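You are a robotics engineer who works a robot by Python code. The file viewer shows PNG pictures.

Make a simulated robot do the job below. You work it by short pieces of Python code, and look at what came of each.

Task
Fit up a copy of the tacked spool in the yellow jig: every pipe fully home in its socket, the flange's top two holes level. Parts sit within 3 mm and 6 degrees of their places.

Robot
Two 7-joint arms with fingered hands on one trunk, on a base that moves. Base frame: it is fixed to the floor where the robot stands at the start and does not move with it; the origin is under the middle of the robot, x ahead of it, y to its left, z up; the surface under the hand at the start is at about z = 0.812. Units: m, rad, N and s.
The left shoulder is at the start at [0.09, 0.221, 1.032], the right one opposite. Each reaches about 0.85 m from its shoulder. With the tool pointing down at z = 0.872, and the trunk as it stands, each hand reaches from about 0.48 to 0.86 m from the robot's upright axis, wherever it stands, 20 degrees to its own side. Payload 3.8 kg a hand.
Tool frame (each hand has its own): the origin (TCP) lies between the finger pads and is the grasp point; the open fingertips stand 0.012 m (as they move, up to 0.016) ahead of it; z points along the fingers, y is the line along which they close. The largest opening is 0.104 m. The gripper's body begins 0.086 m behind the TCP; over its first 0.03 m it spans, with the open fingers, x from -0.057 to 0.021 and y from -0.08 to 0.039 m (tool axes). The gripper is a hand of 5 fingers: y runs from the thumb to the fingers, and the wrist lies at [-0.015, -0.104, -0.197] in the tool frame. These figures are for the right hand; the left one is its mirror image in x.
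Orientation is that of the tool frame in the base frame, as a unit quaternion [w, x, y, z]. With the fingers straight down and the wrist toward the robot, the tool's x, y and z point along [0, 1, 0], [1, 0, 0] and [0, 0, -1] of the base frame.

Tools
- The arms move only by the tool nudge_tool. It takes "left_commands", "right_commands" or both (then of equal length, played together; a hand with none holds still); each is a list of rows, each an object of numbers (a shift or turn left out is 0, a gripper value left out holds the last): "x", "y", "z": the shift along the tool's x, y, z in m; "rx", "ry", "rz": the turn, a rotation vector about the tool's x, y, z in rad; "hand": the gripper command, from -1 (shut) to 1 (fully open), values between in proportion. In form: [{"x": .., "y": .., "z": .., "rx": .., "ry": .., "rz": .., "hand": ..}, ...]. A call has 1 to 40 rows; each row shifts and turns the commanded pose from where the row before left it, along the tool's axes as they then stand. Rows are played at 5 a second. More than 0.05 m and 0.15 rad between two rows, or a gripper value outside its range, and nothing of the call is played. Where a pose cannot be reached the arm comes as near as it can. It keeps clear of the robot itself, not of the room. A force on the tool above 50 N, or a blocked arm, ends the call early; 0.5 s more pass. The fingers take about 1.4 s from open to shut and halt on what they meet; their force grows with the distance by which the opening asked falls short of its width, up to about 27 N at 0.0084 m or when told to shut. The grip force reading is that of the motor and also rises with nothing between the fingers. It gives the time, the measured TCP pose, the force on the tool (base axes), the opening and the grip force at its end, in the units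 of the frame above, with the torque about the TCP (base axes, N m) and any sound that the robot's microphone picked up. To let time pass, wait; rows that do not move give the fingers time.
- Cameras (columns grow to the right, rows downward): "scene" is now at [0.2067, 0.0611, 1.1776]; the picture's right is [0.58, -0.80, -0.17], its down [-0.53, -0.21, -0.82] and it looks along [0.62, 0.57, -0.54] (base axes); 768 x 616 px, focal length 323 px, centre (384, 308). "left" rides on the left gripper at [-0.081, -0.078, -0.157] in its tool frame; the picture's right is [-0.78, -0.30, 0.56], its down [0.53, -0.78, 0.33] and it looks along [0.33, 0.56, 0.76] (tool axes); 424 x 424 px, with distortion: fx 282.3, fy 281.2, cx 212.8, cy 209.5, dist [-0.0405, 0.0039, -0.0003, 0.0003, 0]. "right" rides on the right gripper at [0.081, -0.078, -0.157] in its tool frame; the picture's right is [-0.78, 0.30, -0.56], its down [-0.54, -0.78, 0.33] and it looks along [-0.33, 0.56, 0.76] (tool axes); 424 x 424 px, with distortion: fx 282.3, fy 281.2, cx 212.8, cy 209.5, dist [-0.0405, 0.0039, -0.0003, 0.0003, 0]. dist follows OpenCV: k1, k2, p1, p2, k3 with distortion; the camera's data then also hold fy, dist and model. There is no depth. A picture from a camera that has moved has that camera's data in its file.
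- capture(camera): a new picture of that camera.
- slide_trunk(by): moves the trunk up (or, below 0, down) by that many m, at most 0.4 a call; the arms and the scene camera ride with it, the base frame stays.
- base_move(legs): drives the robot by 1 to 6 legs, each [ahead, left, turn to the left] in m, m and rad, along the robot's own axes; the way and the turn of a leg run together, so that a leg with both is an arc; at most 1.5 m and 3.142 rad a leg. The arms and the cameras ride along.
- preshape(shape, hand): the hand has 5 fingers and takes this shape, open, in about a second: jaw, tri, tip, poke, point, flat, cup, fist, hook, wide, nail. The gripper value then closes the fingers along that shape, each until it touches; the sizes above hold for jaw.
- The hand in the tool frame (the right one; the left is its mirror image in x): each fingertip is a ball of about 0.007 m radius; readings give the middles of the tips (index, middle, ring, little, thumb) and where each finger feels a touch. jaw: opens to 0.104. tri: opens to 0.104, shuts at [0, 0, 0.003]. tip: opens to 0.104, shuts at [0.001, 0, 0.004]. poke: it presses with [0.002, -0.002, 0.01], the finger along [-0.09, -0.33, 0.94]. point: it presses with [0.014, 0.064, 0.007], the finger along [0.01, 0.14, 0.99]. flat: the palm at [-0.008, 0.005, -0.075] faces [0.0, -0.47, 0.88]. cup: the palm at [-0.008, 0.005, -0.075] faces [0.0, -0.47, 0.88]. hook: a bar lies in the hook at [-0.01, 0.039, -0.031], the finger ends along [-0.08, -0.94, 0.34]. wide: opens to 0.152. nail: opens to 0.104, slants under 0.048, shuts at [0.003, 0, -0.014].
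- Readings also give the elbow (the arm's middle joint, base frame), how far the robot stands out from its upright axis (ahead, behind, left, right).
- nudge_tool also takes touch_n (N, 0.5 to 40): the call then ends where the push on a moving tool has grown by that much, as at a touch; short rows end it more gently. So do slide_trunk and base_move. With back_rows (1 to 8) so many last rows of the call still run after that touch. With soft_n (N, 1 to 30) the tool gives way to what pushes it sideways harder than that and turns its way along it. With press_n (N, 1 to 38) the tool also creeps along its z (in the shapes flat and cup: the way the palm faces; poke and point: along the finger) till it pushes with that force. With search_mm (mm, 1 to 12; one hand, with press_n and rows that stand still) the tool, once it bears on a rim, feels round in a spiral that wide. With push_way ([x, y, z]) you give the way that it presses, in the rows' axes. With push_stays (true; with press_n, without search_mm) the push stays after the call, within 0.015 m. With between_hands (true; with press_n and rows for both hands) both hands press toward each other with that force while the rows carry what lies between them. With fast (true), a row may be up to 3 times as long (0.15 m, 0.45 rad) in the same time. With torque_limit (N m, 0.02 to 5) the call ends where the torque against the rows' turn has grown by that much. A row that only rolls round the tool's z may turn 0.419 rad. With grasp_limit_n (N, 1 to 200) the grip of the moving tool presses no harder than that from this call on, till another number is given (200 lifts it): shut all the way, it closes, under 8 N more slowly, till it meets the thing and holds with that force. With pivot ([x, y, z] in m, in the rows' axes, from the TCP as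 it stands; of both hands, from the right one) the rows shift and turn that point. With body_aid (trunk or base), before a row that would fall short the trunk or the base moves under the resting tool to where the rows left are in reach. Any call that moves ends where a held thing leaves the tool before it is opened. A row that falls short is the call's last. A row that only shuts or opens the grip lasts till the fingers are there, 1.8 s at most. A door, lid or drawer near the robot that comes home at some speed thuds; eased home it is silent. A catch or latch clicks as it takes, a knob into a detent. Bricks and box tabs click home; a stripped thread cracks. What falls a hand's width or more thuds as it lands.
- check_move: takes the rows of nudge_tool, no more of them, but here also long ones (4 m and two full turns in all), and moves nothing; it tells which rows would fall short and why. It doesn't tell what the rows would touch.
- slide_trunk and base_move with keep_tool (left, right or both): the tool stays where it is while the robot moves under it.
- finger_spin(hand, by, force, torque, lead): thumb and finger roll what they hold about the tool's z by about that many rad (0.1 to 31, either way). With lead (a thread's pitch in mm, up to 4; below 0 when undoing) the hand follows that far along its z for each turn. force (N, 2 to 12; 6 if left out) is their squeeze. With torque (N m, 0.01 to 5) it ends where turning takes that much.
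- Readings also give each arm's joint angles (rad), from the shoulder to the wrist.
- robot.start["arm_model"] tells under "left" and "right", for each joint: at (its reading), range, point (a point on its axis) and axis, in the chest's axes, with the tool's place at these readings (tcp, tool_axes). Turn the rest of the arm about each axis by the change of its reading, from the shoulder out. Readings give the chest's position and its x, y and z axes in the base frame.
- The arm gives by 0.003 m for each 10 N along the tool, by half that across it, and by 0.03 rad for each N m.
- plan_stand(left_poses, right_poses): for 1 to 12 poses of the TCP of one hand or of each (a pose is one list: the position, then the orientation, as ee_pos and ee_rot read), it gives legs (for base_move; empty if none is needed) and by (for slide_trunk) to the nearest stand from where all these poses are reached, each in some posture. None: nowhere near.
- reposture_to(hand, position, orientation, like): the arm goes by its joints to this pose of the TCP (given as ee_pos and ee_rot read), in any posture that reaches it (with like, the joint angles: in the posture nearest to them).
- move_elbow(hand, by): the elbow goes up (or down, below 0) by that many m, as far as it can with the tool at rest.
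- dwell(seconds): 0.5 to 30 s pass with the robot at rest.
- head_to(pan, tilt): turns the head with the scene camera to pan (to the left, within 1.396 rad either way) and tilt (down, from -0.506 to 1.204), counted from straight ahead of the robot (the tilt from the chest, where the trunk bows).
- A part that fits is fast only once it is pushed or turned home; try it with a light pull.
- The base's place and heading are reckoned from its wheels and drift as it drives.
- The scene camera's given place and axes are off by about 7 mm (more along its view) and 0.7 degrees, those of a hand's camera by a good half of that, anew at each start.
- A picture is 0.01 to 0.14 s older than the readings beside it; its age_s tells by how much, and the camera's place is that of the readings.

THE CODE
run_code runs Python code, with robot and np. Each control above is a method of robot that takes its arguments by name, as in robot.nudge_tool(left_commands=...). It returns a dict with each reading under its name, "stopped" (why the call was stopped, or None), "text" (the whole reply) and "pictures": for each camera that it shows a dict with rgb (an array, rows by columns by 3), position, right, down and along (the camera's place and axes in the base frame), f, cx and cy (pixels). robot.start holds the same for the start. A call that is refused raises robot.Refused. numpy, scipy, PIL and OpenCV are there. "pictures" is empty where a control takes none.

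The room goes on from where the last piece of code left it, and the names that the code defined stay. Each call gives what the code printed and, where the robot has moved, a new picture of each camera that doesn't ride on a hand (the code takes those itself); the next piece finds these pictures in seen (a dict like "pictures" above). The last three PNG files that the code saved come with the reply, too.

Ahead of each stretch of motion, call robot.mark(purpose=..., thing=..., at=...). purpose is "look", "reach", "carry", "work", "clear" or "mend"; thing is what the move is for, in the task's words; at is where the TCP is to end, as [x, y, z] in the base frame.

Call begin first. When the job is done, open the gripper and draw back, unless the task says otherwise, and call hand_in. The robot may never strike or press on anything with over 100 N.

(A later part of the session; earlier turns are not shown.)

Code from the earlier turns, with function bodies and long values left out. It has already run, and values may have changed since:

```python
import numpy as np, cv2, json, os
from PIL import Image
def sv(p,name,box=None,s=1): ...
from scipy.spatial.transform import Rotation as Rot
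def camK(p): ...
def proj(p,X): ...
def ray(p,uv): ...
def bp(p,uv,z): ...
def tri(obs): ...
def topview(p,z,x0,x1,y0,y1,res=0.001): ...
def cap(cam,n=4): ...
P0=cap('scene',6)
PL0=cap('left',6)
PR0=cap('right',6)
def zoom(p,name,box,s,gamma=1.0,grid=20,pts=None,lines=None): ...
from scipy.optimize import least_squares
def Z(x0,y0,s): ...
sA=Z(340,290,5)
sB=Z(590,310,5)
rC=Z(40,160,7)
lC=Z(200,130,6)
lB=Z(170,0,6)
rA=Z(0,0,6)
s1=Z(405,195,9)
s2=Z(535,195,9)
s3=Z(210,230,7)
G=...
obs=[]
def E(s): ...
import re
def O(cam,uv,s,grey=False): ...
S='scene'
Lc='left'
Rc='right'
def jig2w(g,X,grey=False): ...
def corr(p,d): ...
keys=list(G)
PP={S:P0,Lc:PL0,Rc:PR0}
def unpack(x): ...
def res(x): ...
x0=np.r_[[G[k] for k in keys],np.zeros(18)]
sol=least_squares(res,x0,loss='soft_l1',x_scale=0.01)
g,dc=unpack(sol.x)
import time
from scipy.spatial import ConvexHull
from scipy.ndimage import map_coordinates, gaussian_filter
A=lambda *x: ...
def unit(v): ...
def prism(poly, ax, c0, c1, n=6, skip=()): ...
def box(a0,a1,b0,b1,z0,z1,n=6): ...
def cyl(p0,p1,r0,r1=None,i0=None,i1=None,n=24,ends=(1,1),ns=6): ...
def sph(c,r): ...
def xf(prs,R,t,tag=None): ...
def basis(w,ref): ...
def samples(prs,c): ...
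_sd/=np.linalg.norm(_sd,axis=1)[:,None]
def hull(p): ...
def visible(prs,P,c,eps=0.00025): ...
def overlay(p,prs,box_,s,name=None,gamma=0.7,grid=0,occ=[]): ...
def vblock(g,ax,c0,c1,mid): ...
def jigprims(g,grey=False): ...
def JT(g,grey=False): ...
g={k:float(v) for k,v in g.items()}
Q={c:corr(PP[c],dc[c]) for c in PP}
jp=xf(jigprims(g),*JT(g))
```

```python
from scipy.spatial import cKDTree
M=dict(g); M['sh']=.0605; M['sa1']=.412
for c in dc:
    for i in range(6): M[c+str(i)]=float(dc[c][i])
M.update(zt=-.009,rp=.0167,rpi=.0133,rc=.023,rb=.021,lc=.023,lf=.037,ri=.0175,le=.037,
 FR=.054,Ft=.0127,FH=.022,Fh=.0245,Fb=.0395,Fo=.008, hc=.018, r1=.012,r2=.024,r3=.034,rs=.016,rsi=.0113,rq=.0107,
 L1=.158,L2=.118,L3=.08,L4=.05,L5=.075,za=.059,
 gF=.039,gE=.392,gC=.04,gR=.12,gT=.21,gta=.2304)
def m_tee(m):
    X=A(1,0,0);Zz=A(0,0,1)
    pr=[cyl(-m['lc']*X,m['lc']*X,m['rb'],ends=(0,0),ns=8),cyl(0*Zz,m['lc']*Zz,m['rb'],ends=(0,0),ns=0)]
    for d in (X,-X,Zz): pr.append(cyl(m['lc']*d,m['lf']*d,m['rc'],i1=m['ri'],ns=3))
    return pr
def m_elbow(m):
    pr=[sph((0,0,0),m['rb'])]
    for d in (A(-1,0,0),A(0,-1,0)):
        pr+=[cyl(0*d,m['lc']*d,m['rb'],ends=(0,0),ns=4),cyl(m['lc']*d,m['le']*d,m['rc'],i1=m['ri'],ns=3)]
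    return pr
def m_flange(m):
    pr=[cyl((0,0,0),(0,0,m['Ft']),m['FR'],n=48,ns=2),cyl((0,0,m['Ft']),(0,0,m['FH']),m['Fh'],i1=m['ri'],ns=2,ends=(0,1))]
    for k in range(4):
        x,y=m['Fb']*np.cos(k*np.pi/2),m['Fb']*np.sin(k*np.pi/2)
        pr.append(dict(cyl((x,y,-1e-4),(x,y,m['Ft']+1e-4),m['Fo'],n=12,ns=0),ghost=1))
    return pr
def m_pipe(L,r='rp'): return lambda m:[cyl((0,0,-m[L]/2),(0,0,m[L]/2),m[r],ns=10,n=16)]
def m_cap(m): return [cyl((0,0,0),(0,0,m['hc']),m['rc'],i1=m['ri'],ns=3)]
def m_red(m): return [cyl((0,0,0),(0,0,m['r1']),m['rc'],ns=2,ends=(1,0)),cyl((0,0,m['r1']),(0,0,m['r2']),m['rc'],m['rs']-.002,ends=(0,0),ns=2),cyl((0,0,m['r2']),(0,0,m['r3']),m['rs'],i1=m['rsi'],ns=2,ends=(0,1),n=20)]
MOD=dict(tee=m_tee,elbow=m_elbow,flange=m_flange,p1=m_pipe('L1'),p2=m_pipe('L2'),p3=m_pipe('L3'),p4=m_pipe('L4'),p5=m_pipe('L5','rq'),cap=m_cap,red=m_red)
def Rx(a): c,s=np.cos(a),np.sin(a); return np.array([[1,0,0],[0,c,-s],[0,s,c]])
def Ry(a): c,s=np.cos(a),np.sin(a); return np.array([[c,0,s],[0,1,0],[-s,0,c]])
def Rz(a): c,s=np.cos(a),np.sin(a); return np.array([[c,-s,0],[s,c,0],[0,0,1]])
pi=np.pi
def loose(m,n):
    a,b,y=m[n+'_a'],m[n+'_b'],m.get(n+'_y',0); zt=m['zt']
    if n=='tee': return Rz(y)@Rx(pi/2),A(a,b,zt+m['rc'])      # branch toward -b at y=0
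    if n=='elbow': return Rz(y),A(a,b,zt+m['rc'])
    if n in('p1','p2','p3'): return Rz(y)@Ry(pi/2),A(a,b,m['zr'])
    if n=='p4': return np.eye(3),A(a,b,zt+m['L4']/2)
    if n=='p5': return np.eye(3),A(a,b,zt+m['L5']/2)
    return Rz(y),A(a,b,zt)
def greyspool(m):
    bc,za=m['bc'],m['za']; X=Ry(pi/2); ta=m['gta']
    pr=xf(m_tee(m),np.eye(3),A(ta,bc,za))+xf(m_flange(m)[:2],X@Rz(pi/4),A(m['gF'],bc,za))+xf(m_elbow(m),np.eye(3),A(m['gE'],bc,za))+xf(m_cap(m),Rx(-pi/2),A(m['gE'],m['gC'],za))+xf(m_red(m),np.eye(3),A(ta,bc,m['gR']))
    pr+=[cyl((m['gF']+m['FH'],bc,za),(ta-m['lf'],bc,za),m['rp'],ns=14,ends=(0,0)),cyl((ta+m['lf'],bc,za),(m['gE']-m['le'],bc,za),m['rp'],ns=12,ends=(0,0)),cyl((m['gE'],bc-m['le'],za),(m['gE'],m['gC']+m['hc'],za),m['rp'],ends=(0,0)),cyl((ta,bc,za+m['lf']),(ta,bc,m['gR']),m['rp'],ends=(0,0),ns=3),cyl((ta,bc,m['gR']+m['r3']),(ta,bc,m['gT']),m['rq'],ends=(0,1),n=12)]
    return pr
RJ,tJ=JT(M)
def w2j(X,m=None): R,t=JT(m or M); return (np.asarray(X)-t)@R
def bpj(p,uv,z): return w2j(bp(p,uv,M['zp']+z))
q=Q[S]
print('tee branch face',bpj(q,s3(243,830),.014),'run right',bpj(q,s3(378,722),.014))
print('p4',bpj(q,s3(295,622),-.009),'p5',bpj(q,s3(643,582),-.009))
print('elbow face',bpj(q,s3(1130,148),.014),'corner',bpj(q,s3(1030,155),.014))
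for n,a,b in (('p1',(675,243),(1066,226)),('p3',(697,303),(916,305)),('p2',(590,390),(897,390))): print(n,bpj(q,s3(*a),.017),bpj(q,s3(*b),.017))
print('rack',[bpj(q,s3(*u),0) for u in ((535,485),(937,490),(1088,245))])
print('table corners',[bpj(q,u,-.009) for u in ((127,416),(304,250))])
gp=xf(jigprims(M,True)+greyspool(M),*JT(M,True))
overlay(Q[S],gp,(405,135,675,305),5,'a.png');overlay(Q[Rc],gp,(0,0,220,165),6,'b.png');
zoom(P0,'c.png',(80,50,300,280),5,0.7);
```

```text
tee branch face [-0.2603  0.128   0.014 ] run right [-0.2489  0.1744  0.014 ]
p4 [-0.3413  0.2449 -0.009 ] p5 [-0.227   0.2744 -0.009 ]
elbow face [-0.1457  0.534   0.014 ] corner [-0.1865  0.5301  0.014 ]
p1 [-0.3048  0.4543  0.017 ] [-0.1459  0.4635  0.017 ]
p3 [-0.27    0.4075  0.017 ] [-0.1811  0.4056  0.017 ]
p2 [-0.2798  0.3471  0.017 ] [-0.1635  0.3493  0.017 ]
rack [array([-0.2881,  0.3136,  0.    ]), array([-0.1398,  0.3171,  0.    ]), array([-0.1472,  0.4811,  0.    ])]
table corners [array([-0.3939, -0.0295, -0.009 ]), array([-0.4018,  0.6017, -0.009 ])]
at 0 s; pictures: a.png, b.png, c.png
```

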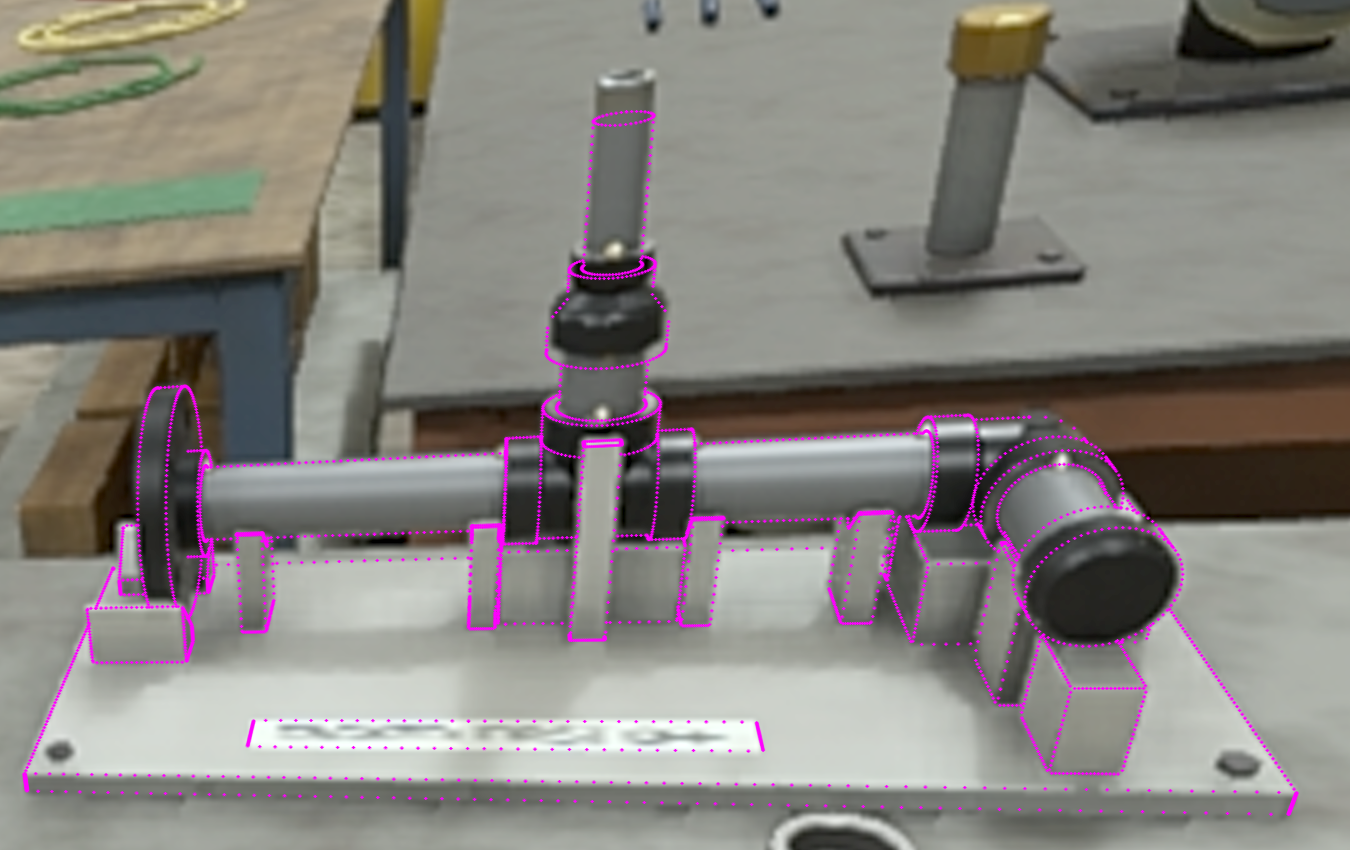

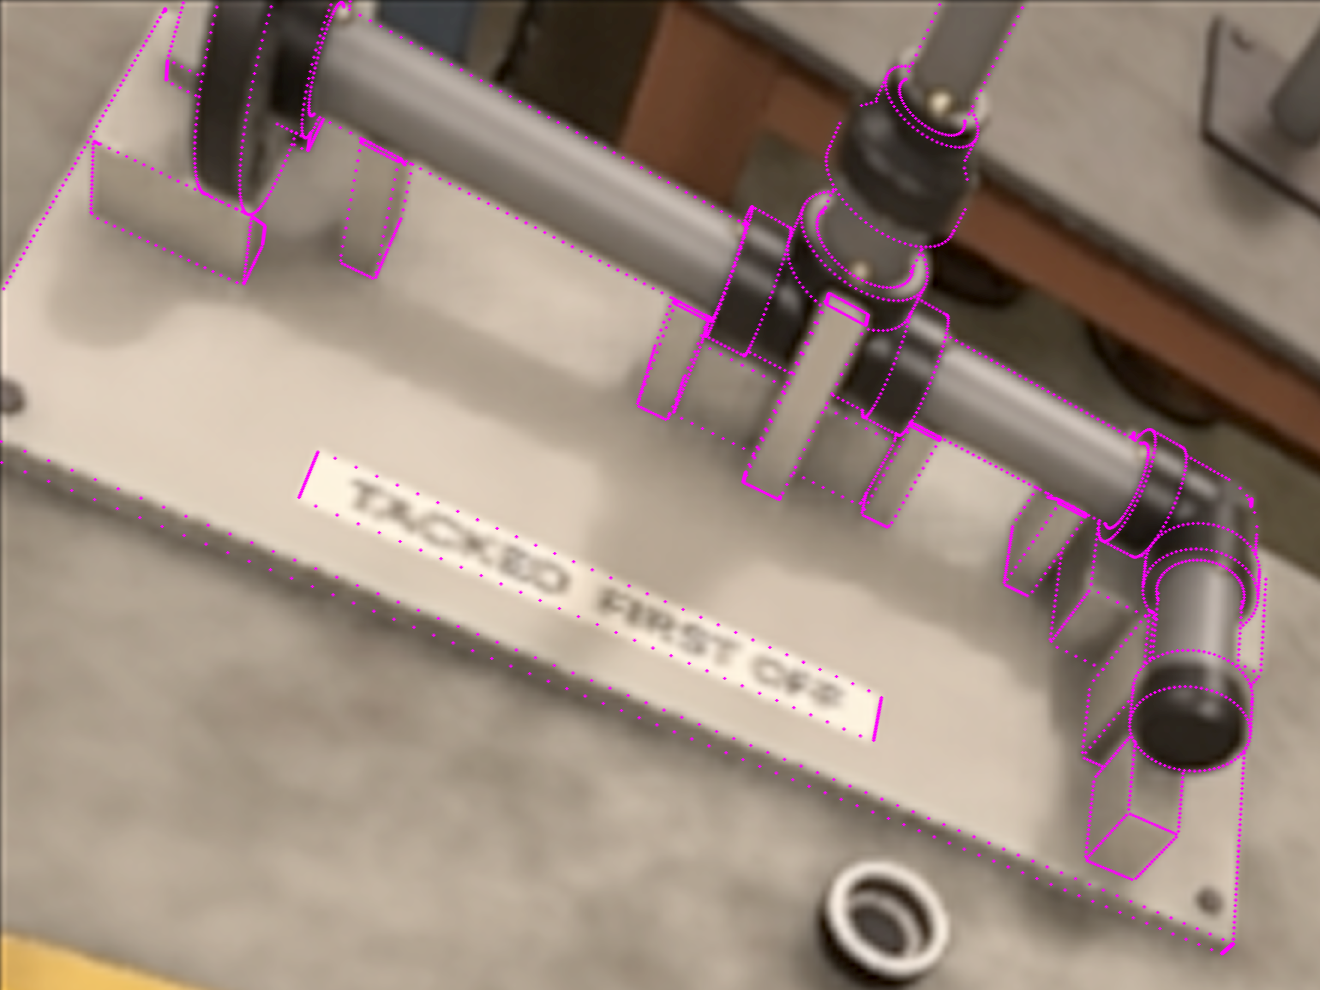

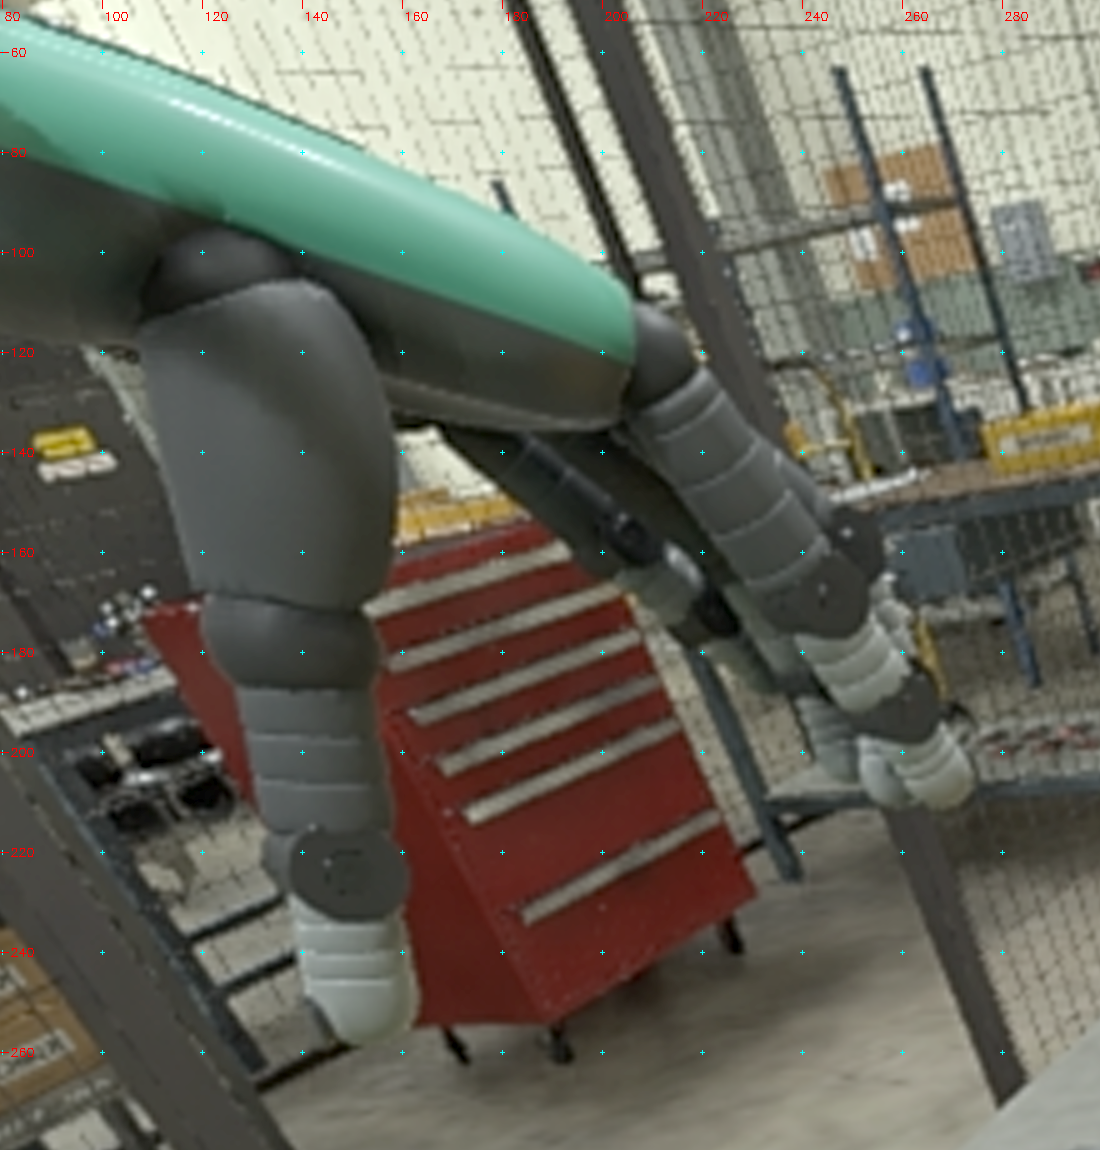

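```python
M.update(zr=.017,tee_a=-.285,tee_b=.155,tee_y=.75,elbow_a=-.183,elbow_b=.532,elbow_y=pi,flange_a=M['fa'],flange_b=M['fb'],flange_y=M['fan'],cap_a=M['capa'],cap_b=M['capb'],red_a=-.09,red_b=.275,
 p1_a=-.225,p1_b=.459,p1_y=0.0,p3_a=-.2255,p3_b=.4065,p3_y=0.,p2_a=-.222,p2_b=.348,p2_y=0.,p4_a=-.3413,p4_b=.2449,p5_a=-.227,p5_b=.2744,gR=.125,gT=.226,L5=.078,L3=.089,L4=.055,rc=.0225,lf=.0365,le=.0365)
def camc(m,p): return corr(p,np.array([m[p['cam']+str(i)] for i in range(6)]))
def JTe(m,ep):
    s='' if ep==0 else '_%d'%ep
    x,y,t=m['x0'+s],m['y0'+s],m['th'+s]
    return np.array([[np.sin(t),np.cos(t),0],[-np.cos(t),np.sin(t),0],[0,0,1]]),A(x,y,m['zp'])
def greyrel(m):
    R0,t0=JT(m);R1,t1=JT(m,True); return R0.T@R1,R0.T@(t1-t0)
def scene_J(m,state,grey=True,jig=True):
    pr=xf(jigprims(m),np.eye(3),np.zeros(3),'jig') if jig else []
    if grey: pr+=xf(jigprims(m,True)+greyspool(m),*greyrel(m),'grey')
    for n,f in state.items(): pr+=xf(MOD[n](m),*(loose(m,n) if f is None else f(m)),n)
    return pr
def vscene(m,v):
    return scene_J(m,v['state'],v.get('grey',True),v.get('jig',True))
def camJ(m,v):
    q=camc(m,v['p']); R,t=JTe(m,v['ep']); q['position']=(q['position']-t)@R
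    for k in('right','down','along'): q[k]=q[k]@R
    return q
def findedges(m,v,rng,tags=None,thr=5):
    q=camJ(m,v); prs=vscene(m,v); c=q['position']; P,T,I=samples(prs,c); vis=visible(prs+v.get('occ',[]),P,c)
    uv=proj(q,P); d=proj(q,P+T/np.linalg.norm(T,axis=1)[:,None]*1e-4)-uv; d/=np.linalg.norm(d,axis=1)[:,None]+1e-12; nn=np.c_[-d[:,1],d[:,0]]
    im=v['p']['rgb'];H,W=im.shape[:2]
    ok=vis&(uv[:,0]>4)&(uv[:,0]<W-5)&(uv[:,1]>4)&(uv[:,1]<H-5)
    Yc=(P-c)@camK(q)[2].T; ok&=(np.hypot(Yc[:,0],Yc[:,1])<1.7*Yc[:,2])
    if v.get('mask') is not None:
        ii=np.clip(np.round(uv).astype(int),0,[W-1,H-1]); ok&=~v['mask'][ii[:,1],ii[:,0]]
    # drop samples with a near parallel neighbour edge
    dp=[dict(x,n=x['n']*4,ns=x.get('ns',0)*4) if 'n' in x else x for x in prs]; P2,T2,_=samples(dp,c); v2=visible(prs,P2,c); u2=proj(q,P2[v2])
    tr=cKDTree(u2); idx=np.where(ok)[0]
    for i,nb in zip(idx,tr.query_ball_point(uv[idx],2.6)):
        if nb:
            e=u2[nb]-uv[i]
            if ((np.abs(e@nn[i])>0.6)&(np.abs(e@d[i])<1.5)).any(): ok[i]=False
    if tags is not None: ok&=np.array([prs[j]['tag'] in tags for j in I])
    idx=np.where(ok)[0]
    if 'sm' not in v: v['sm']=[gaussian_filter(im[...,k].astype(float),0.5) for k in range(3)]
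    s=np.arange(-rng-.75,rng+.76,.25); pr=np.zeros((len(idx),len(s),3))
    for o in (-.8,0,.8):
        X=uv[idx,None]+s[None,:,None]*nn[idx,None]+o*d[idx,None]
        for k in range(3): pr[...,k]+=map_coordinates(v['sm'][k],[X[...,1],X[...,0]],order=1,mode='nearest')/3
    gr=np.linalg.norm(pr[:,4:]-pr[:,:-4],axis=2)/np.sqrt(3); ss=s[2:-2]
    gr=gaussian_filter(gr,(0,1.0),mode='nearest')
    pk=(gr[:,1:-1]>gr[:,:-2])&(gr[:,1:-1]>=gr[:,2:])&(gr[:,1:-1]>thr)
    sc=np.where(pk,np.sqrt(gr[:,1:-1])*np.exp(-.5*(ss[1:-1]/(rng*.7))**2),0); j=sc.argmax(1)+1; r=np.arange(len(idx)); good=sc.max(1)>0
    y0,y1,y2=gr[r,j-1],gr[r,j],gr[r,j+1]; off=ss[j]+.25*.5*(y0-y2)/(y0-2*y1+y2-1e-9)
    w=np.minimum(1,y1/15)
    idx=idx[good]; return dict(i=idx,n=nn[idx],t=uv[idx]+off[good,None]*nn[idx],w=w[good],tag=[prs[k]['tag'] for k in I[idx]])
def fit(m,views,free,prior={},rngs=(3,2,1.5),tags=None,verbose=True,sig=.4,extra=None):
    m=dict(m); m0=dict(m)
    for rng in rngs:
        Es=[findedges(m,v,rng,v.get('tags',tags)) for v in views]
        def rv(mm,v,e):
            q=camJ(mm,v); P=samples(vscene(mm,v),q['position'])[0][e['i']]
            return ((proj(q,P)-e['t'])*e['n']).sum(1)*e['w']/sig
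        def rp(mm):
            r=[(mm[k]-prior[k][0])/prior[k][1] if k in prior else (mm[k]-m0[k])/(.01 if not k.endswith(('_y','rx','ry','rz')) else .2) for k in free]
            return np.r_[r,extra(mm)] if extra else np.array(r)
        def ra(mm): return np.concatenate([rv(mm,v,e) for v,e in zip(views,Es)])
        r=ra(m); p0=rp(m); Jm=np.zeros((len(r),len(free))); Jp=np.zeros((len(p0),len(free)))
        for j,k in enumerate(free):
            mm=dict(m);mm[k]+=1e-5; Jm[:,j]=(ra(mm)-r)/1e-5; Jp[:,j]=(rp(mm)-p0)/1e-5
        dx=np.zeros(len(free))
        for it in range(15):
            rr=r+Jm@dx; w=1/(1+(rr/max(1,rng/1.5))**2)*0.3
            Hs=Jm.T@(Jm*w[:,None])+Jp.T@Jp; dx=-np.linalg.solve(Hs,Jm.T@(w*r)+Jp.T@p0)
        for k,dd in zip(free,dx): m[k]+=dd
    sd=np.sqrt(np.diag(np.linalg.inv(Hs))); rr=r+Jm@dx
    if verbose:
        print('n',[len(e['i']) for e in Es],'median px %.2f'%(np.median(abs(rr))*sig))
        print(' '.join('%s=%.4f(%.1f)'%(k,m[k],s*1000) for k,s in zip(free,sd)))
    return m
def vshow(m,v,box_,s,name=None,gamma=.7,grid=0): return overlay(camJ(m,v),vscene(m,v),box_,s,name,gamma,grid)
def handmask(p):
    H,W=p['rgb'].shape[:2]; mk=np.zeros((H,W),np.uint8)
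    poly=np.array([(0,215),(70,175),(130,152),(165,162),(218,185),(218,215),(195,245),(160,250),(215,300),(255,320),(272,350),(265,378),(235,378),(150,345),(110,315),(75,424),(0,424)])
    if p['cam']=='right': poly=np.c_[425-poly[:,0],poly[:,1]]
    cv2.fillPoly(mk,[poly.astype(np.int32)],1); return mk>0
state0={n:None for n in MOD}
VIEWS=[dict(p=P0,ep=0,state=state0),dict(p=PL0,ep=0,state=state0,mask=handmask(PL0)),dict(p=PR0,ep=0,state=state0,mask=handmask(PR0))]
vshow(M,VIEWS[0],(210,230,390,410),7,'a.png')
def qR(q): return Rot.from_quat([q[1],q[2],q[3],q[0]]).as_matrix()
def Rq(R): x,y,z,w=Rot.from_matrix(R).as_quat(); return [float(w),float(x),float(y),float(z)]
st=robot.start; Rl=qR(st['left_ee_rot']); tl=np.array(st['left_ee_pos'])
ys=np.arange(-.14,.1,.00025); zs=np.arange(-.2,.03,.00025); Yg,Zg=np.meshgrid(ys,zs)
X=np.stack([np.full_like(Yg,-.003),Yg,Zg],-1)@Rl.T+tl; uv=proj(camc(M,P0),X).astype(np.float32)
im=cv2.remap(P0['rgb'],uv[...,0],uv[...,1],cv2.INTER_CUBIC); im=(255*(im/255.)**.7).astype(np.uint8)
for y in np.arange(-.14,.1,.02):
    a=int((y+.14)/.00025); cv2.line(im,(a,0),(a,999),(0,255,255),1); cv2.putText(im,'%d'%round(y*1000),(a+2,12),0,.45,(255,0,0))
for z in np.arange(-.2,.03,.02):
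    a=int((z+.2)/.00025); cv2.line(im,(0,a),(999,a),(0,255,255),1); cv2.putText(im,'%d'%round(z*1000),(2,a-2),0,.45,(255,0,0))
for t in st['left_fingertips']: cv2.circle(im,(int((t[1]+.14)/.00025),int((t[2]+.2)/.00025)),28,(255,0,255),1)
Image.fromarray(im).save('b.png')
```

```text
at 0 s; pictures: a.png, b.png
```

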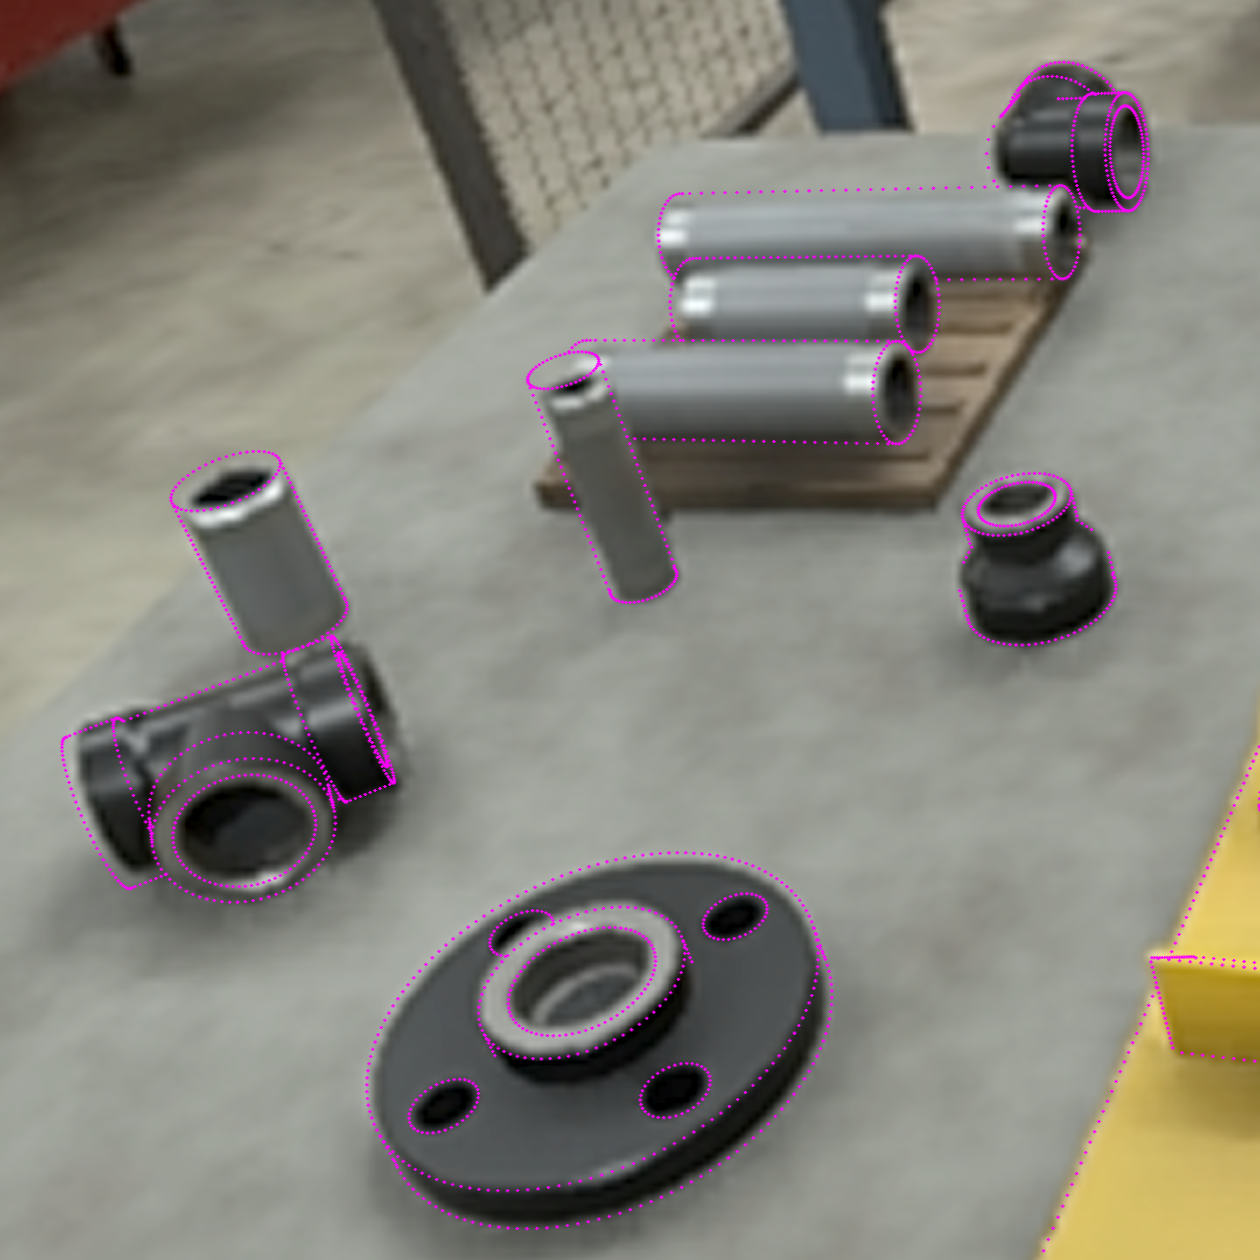

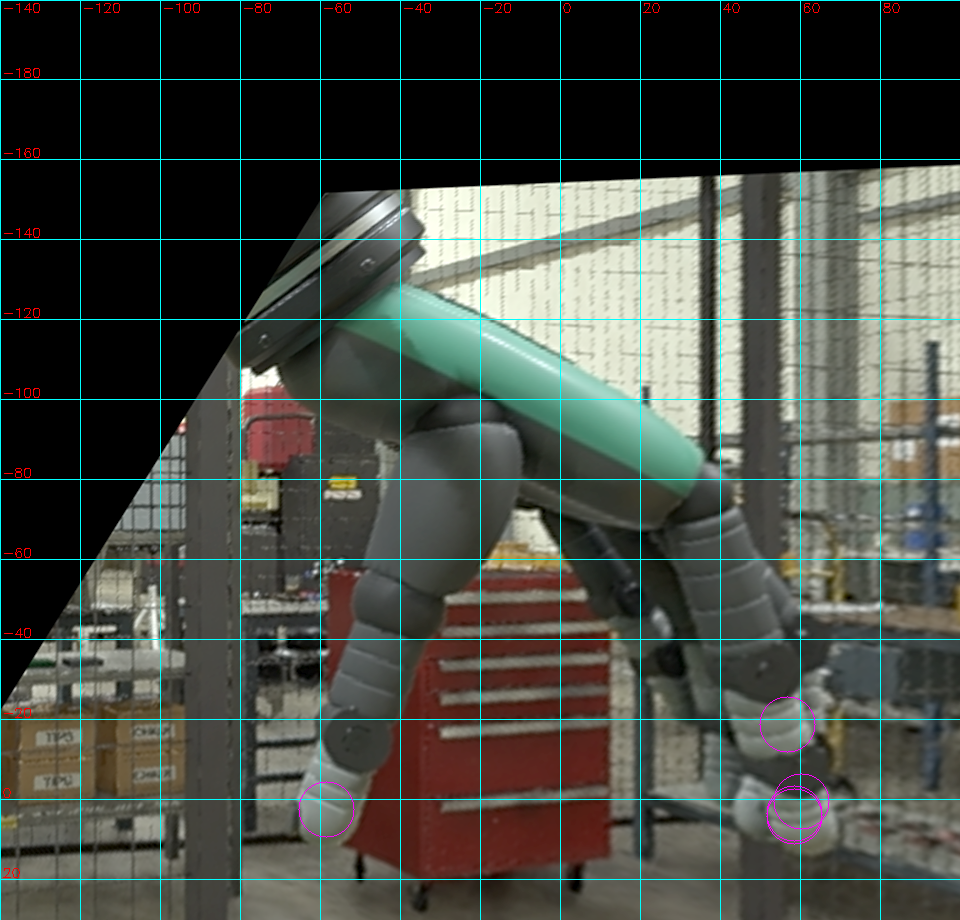

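```python
CAMK=[c+str(i) for c in (S,Lc,Rc) for i in range(6)]
PRI={}
for c,sp,sr in ((S,(.004,.004,.007),.008),(Lc,(.002,.002,.0035),.004),(Rc,(.002,.002,.0035),.004)):
    for i in range(3): PRI[c+str(i)]=(0,sp[i]); PRI[c+str(i+3)]=(0,sr)
JK='La Lb bc wa0 wa1 wb0 wb1 wh0 wh1 v1 v2 v3 v4 vt vw vh ta pw pb0 pb1 ph tw tb th_ ea0 ea1 eb0 eb1 eh sa0 sa1 sb0 sb1 sh ac v5b0 v5b1 v5h0 cw cb0 cb1 ch la0 la1 lb0 lb1 pt'.split()
GK='gx gy gth gla0 gla1 glb0 glb1 za gF gE gC gR gT gta'.split()
DK='rp rc rb lc lf ri le FR Ft FH Fh Fb Fo hc r1 r2 r3 rs rsi rq L1 L2 L3 L4 L5'.split()
PK=[n+s for n in MOD for s in('_a','_b','_y') if n+s in M]+['zr']
M.update(tee_a=-.282,tee_b=.157,tee_y=.68,L5=.074,L4=.053,L3=.086)
t0=time.time()
M=fit(M,VIEWS,PK+['L4','L5','gR','gT'],rngs=(3,2),tags=list(MOD)+['grey'],verbose=False)
M=fit(M,VIEWS,CAMK+['x0','y0','th','zp']+JK+GK+DK+PK,PRI,rngs=(2,1.5,1.5),extra=lambda m:[(m['zt']+m['pt'])/.0002]) if 0 else fit(M,VIEWS,CAMK+['x0','y0','th','zp','zt']+JK+GK+DK+PK,PRI,rngs=(2,1.5,1.5),extra=lambda m:[(m['zt']+m['pt'])/.0002])
print(time.time()-t0)
vshow(M,VIEWS[0],(210,230,390,410),7,'a.png');vshow(M,VIEWS[0],(405,135,675,325),5,'b.png');vshow(M,VIEWS[1],(200,130,424,340),6,'c.png');
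```

```text
n [1263, 757, 603] median px 0.14
scene0=-0.0069(1.7) scene1=0.0003(1.7) scene2=-0.0042(2.0) scene3=-0.0125(0.9) scene4=0.0135(2.2) scene5=0.0007(1.5) left0=0.0009(1.5) left1=-0.0012(1.5) left2=0.0016(2.0) left3=-0.0024(1.9) left4=-0.0032(1.6) left5=-0.0052(2.1) right0=0.0001(1.6) right1=-0.0003(1.5) right2=0.0001(2.0) right3=-0.0010(1.9) right4=0.0014(1.8) right5=0.0024(2.0) x0=0.3459(1.7) y0=0.3039(1.6) th=0.3200(2.6) zp=0.8147(2.9) zt=-0.0097(0.4) La=0.4523(2.3) Lb=0.2068(1.1) bc=0.1478(0.8) wa0=0.0105(0.3) wa1=0.0556(0.4) wb0=0.0255(0.4) wb1=0.0476(0.4) wh0=0.0104(0.6) wh1=0.0295(0.6) v1=0.0773(0.5) v2=0.1806(0.9) v3=0.2695(1.4) v4=0.3315(1.7) vt=0.0118(0.2) vw=0.0176(0.2) vh=0.0518(0.5) ta=0.2311(1.2) pw=0.0072(0.2) pb0=0.0247(0.4) pb1=0.0298(0.3) ph=0.0913(0.6) tw=0.0387(0.3) tb=0.0133(0.4) th_=0.0370(0.6) ea0=0.3542(1.8) ea1=0.4363(2.3) eb0=0.1106(0.9) eb1=0.1693(1.4) eh=0.0373(0.9) sa0=0.3538(2.0) sa1=0.4116(2.2) sb0=0.1707(1.3) sb1=0.1769(1.3) sh=0.0616(1.0) ac=0.3926(2.0) v5b0=0.0603(0.5) v5b1=0.1002(0.7) v5h0=0.0362(0.7) cw=0.0115(0.2) cb0=0.0108(0.4) cb1=0.0522(0.5) ch=0.0363(0.5) la0=0.0931(0.5) la1=0.2907(1.5) lb0=0.0227(0.3) lb1=0.0468(0.4) pt=0.0097(0.4) gx=0.6908(2.7) gy=0.4187(2.1) gth=0.3217(2.8) gla0=0.0931(0.6) gla1=0.2904(1.5) glb0=0.0230(0.5) glb1=0.0483(0.6) za=0.0596(0.4) gF=0.0380(0.4) gE=0.3928(2.0) gC=0.0372(0.9) gR=0.1248(0.8) gT=0.2260(10.0) gta=0.2309(1.2) rp=0.0161(0.2) rc=0.0214(0.2) rb=0.0186(0.5) lc=0.0234(0.4) lf=0.0377(0.3) ri=0.0167(0.2) le=0.0383(1.1) FR=0.0527(0.3) Ft=0.0127(0.3) FH=0.0244(0.4) Fh=0.0235(0.2) Fb=0.0390(0.4) Fo=0.0072(0.2) hc=0.0171(1.0) r1=0.0153(4.4) r2=0.0255(9.2) r3=0.0356(3.1) rs=0.0152(1.4) rsi=0.0108(9.6) rq=0.0103(0.3) L1=0.1564(2.4) L2=0.1180(9.0) L3=0.0830(2.0) L4=0.0497(1.4) L5=0.0746(1.0) tee_a=-0.2862(1.8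) tee_b=0.1611(1.2) tee_y=0.6466(15.2) elbow_a=-0.1842(1.8) elbow_b=0.5353(3.6) elbow_y=3.1588(84.2) flange_a=-0.1324(0.7) flange_b=0.0907(0.6) flange_y=1.0182(6.6) p1_a=-0.2275(3.2) p1_b=0.4625(5.1) p1_y=0.0800(27.8) p2_a=-0.2280(5.0) p2_b=0.3547(4.6) p2_y=0.1087(36.3) p3_a=-0.2270(3.2) p3_b=0.4104(4.8) p3_y=0.0912(49.1) p4_a=-0.3406(2.7) p4_b=0.2448(2.2) p5_a=-0.2262(1.4) p5_b=0.2755(1.7) cap_a=0.3059(1.6) cap_b=0.3105(1.7) red_a=-0.0896(0.7) red_b=0.2754(1.5) zr=0.0116(2.8)
44.81650948524475
at 0 s; pictures: a.png, b.png, c.png
```

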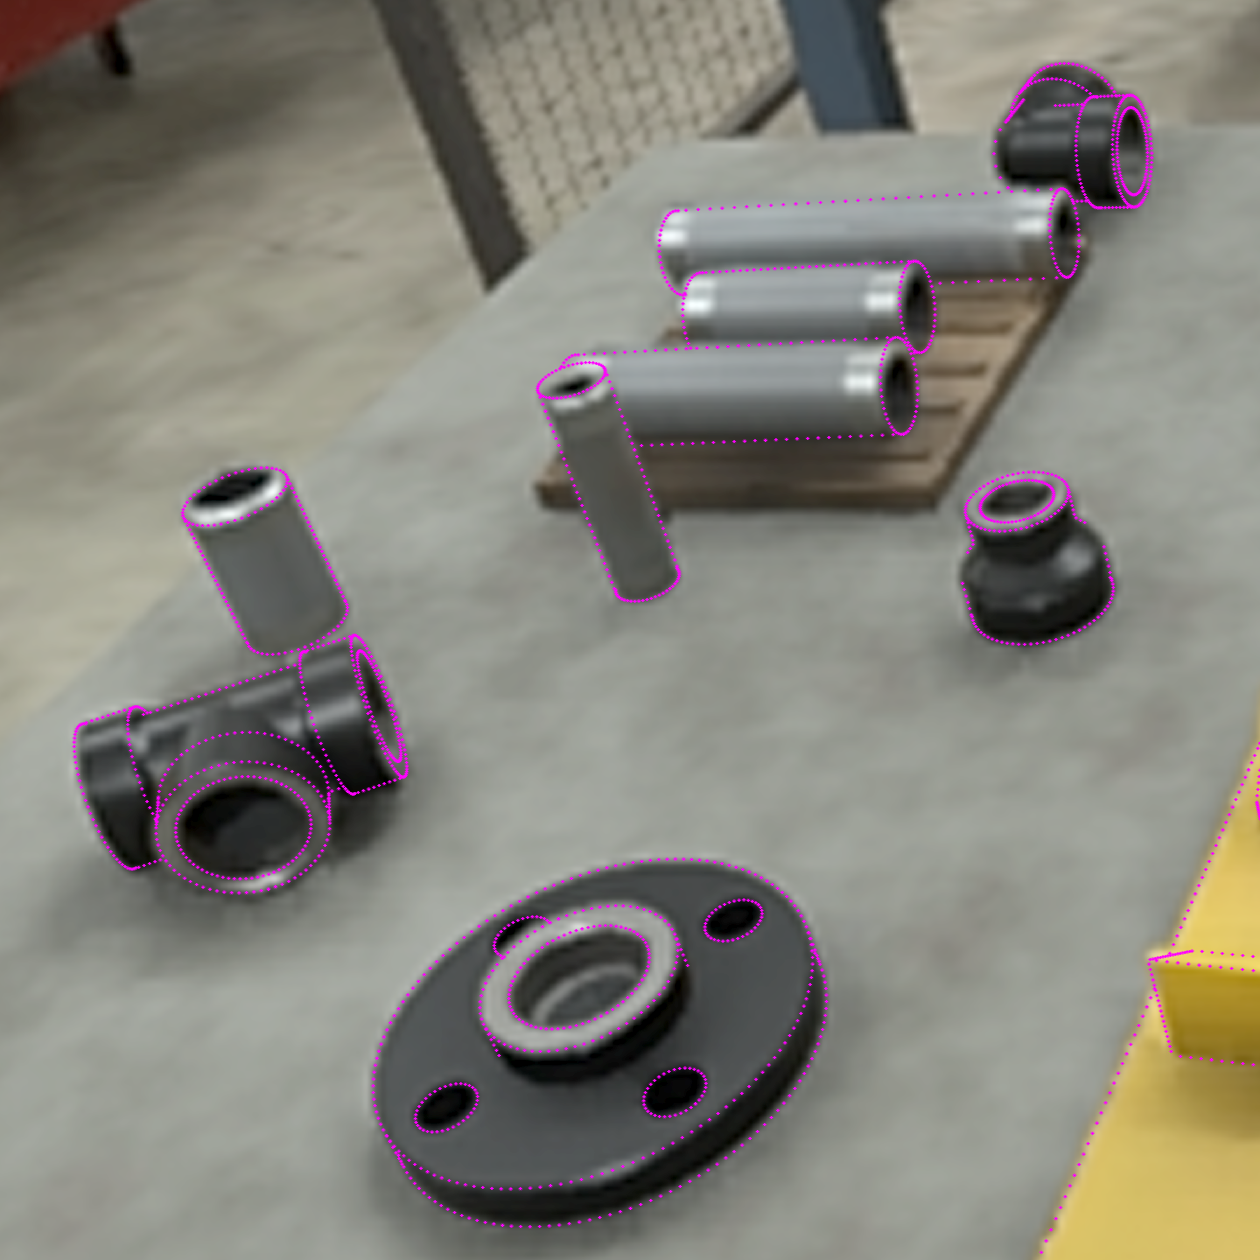

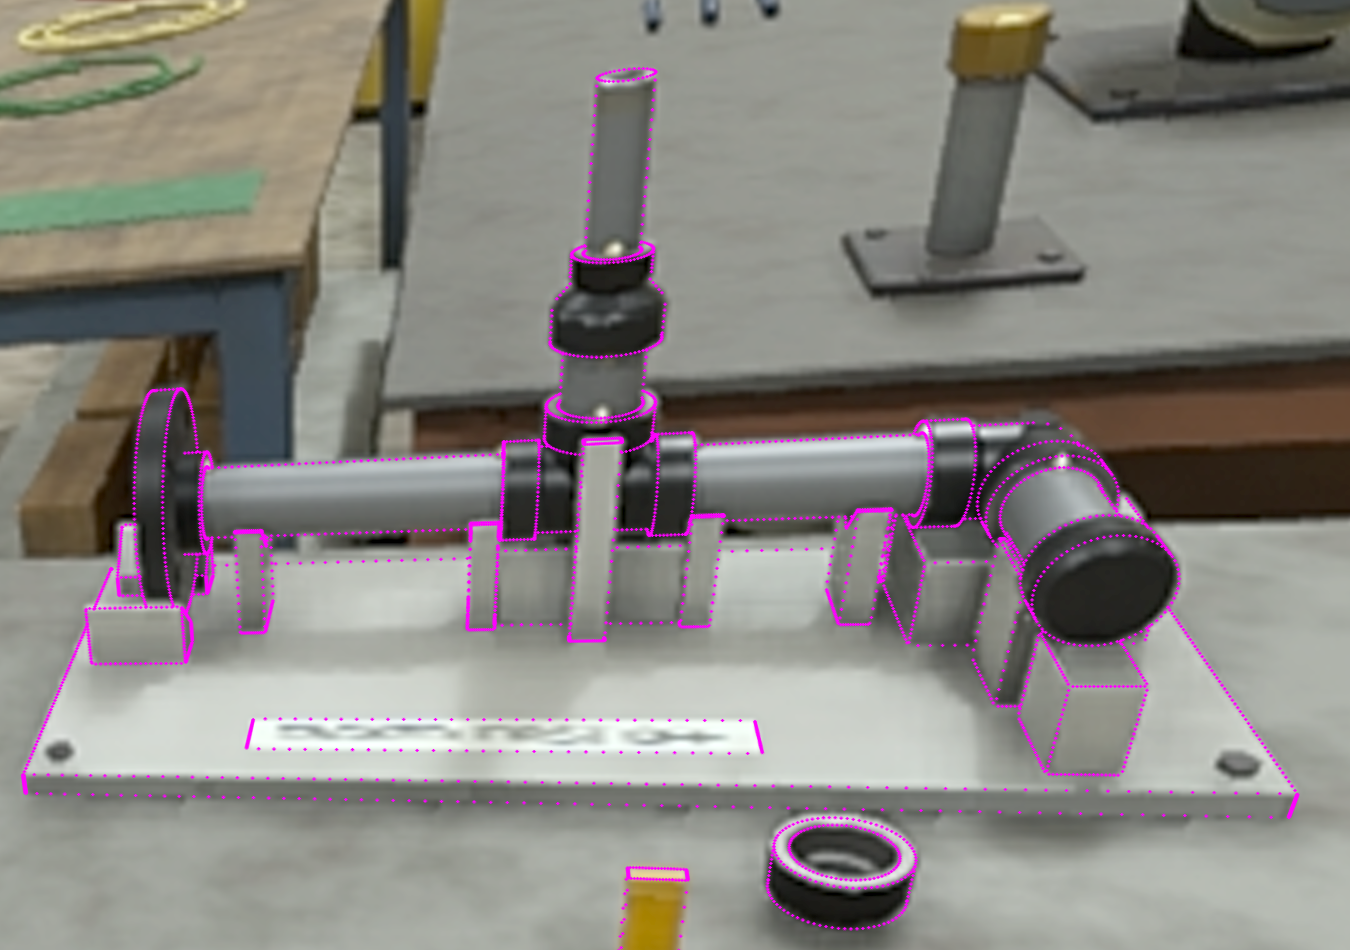

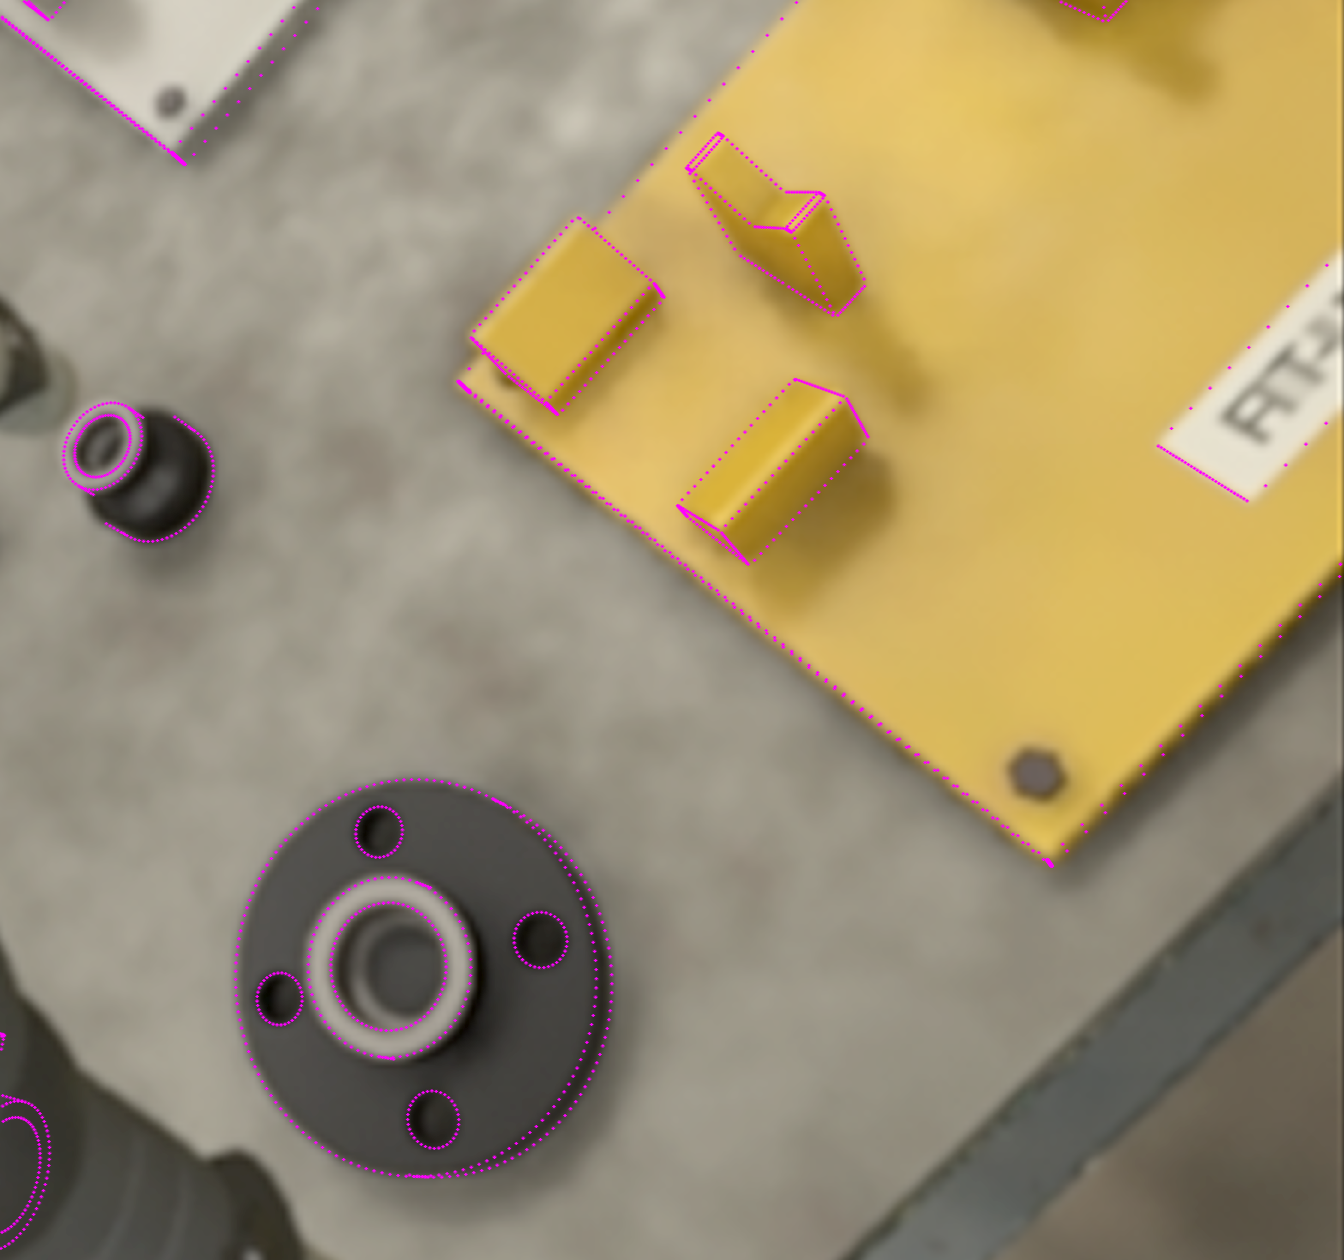

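```python
AM=robot.start['arm_model']
def rod(ax,a):
    x,y,z=ax;c=np.cos(a);s=np.sin(a);C=1-c
    return np.array([[c+x*x*C,x*y*C-z*s,x*z*C+y*s],[y*x*C+z*s,c+y*y*C,y*z*C-x*s],[z*x*C-y*s,z*y*C+x*s,c+z*z*C]])
def orth(R): u,_,vt=np.linalg.svd(R); return u@vt
ARM={}
for h in('left','right'):
    a=AM[h]; ARM[h]=dict(at=np.array(a['at']),lo=np.array(a['range'])[:,0],hi=np.array(a['range'])[:,1],pt=np.array(a['point']),ax=np.array([unit(v) for v in a['axis']]),tcp=np.array(a['tcp']),R=orth(np.array(a['tool_axes']).T))
def fk(h,q):
    a=ARM[h];R=np.eye(3);t=np.zeros(3);ps=[];axs=[]
    for i in range(7):
        ps.append(R@a['pt'][i]+t);axs.append(R@a['ax'][i]); Ri=rod(a['ax'][i],q[i]-a['at'][i]); t=t+R@(a['pt'][i]-Ri@a['pt'][i]); R=R@Ri
    return R@a['R'],R@a['tcp']+t,np.array(ps),np.array(axs)
def rlog(R):
    v=A(R[2,1]-R[1,2],R[0,2]-R[2,0],R[1,0]-R[0,1])/2; s=np.linalg.norm(v); c=(np.trace(R)-1)/2
    if s<1e-6: return v if c>0 else Rot.from_matrix(R).as_rotvec()
    return v/s*np.arctan2(s,c)
def ik(h,R,t,q0,it=80,center=.15):
    a=ARM[h];q=np.clip(np.array(q0,float),a['lo'],a['hi']);mid=(a['lo']+a['hi'])/2;hr=(a['hi']-a['lo'])/2
    for k in range(it):
        Rc_,tc,ps,axs=fk(h,q);e=np.r_[t-tc,.2*rlog(R@Rc_.T)]
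        Jm=np.vstack([np.cross(axs,tc-ps).T,.2*axs.T]); Pi=Jm.T@np.linalg.inv(Jm@Jm.T+1e-4*np.eye(6))
        u=(q-mid)/hr; dq=Pi@e+(np.eye(7)-Pi@Jm)@(-center*u**3*(k<it-15))
        dq*=min(1,.4/(abs(dq).max()+1e-9)); q=np.clip(q+dq,a['lo'],a['hi'])
        if abs(dq).max()<1e-4 and k>3: break
    return q,np.linalg.norm(e),np.minimum(q-a['lo'],a['hi']-q)
st=robot.start
CH0=(orth(np.array(st['chest axes']).T),np.array(st['chest position'])-A(st['robot x, y, heading'][0],st['robot x, y, heading'][1],0))
for h in ARM:
    R,t,ps,axs=fk(h,st[h+'_joint angles']); print(h,CH0[0]@t+np.array(st['chest position']),st[h+'_ee_pos'],np.linalg.norm(ps[3]-ps[1]),np.linalg.norm(ps[5]-ps[3]),(ps[5]-t)@R)
RJ,tJ=JT(M)
print('robot in J',w2j(A(0,0,0)))
aa,bb,up=np.eye(3)
def ori(y,z): z=unit(z);y=unit(np.array(y,float)-z*(z@np.array(y,float)));return np.c_[np.cross(y,z),y,z]
def toB(R,t): return RJ@R,RJ@np.asarray(t,float)+tJ
def pose7(R,t): R,t=toB(R,t); return [float(x) for x in t]+Rq(R)
def hd(deg): d=np.radians(deg); return A(np.cos(d),np.sin(d),0)   # heading in J, 0 = right, 90 = forward
elb=pose7(ori(hd(45),-up),A(-.18,.54,.012))
for name,lp in (('elbow',[elb]),('elbow+place',[elb,pose7(ori(hd(0),-up),A(.39,.07,.06))]),('p1',[pose7(ori(bb,-up),A(-.225,.46,.012))])):
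    r=robot.plan_stand(left_poses=lp); print(name,r['text'])
```

```text
left [0.3423 0.3831 1.1065] [0.3417, 0.3848, 1.1064] 0.2935178011247413 0.3293288464682873 [ 0.015  -0.1044 -0.1972]
right [0.4264 0.0592 1.1604] [0.4263, 0.0596, 1.1596] 0.2934741087722243 0.32929077014112557 [-0.0151 -0.1045 -0.1972]
robot in J [ 0.1797 -0.4239 -0.8147]
elbow legs: [[0.0, 0.3, 0.0], [0.0, 0.0, -0.262]]
by: -0.1
elbow+place legs: [[0.0, 0.3, 0.0], [0.0, 0.0, -0.524]]
by: 0.0
p1 legs: [[0.0, 0.3, 0.0]]
by: -0.1
at 0 s; pictures: scene
```

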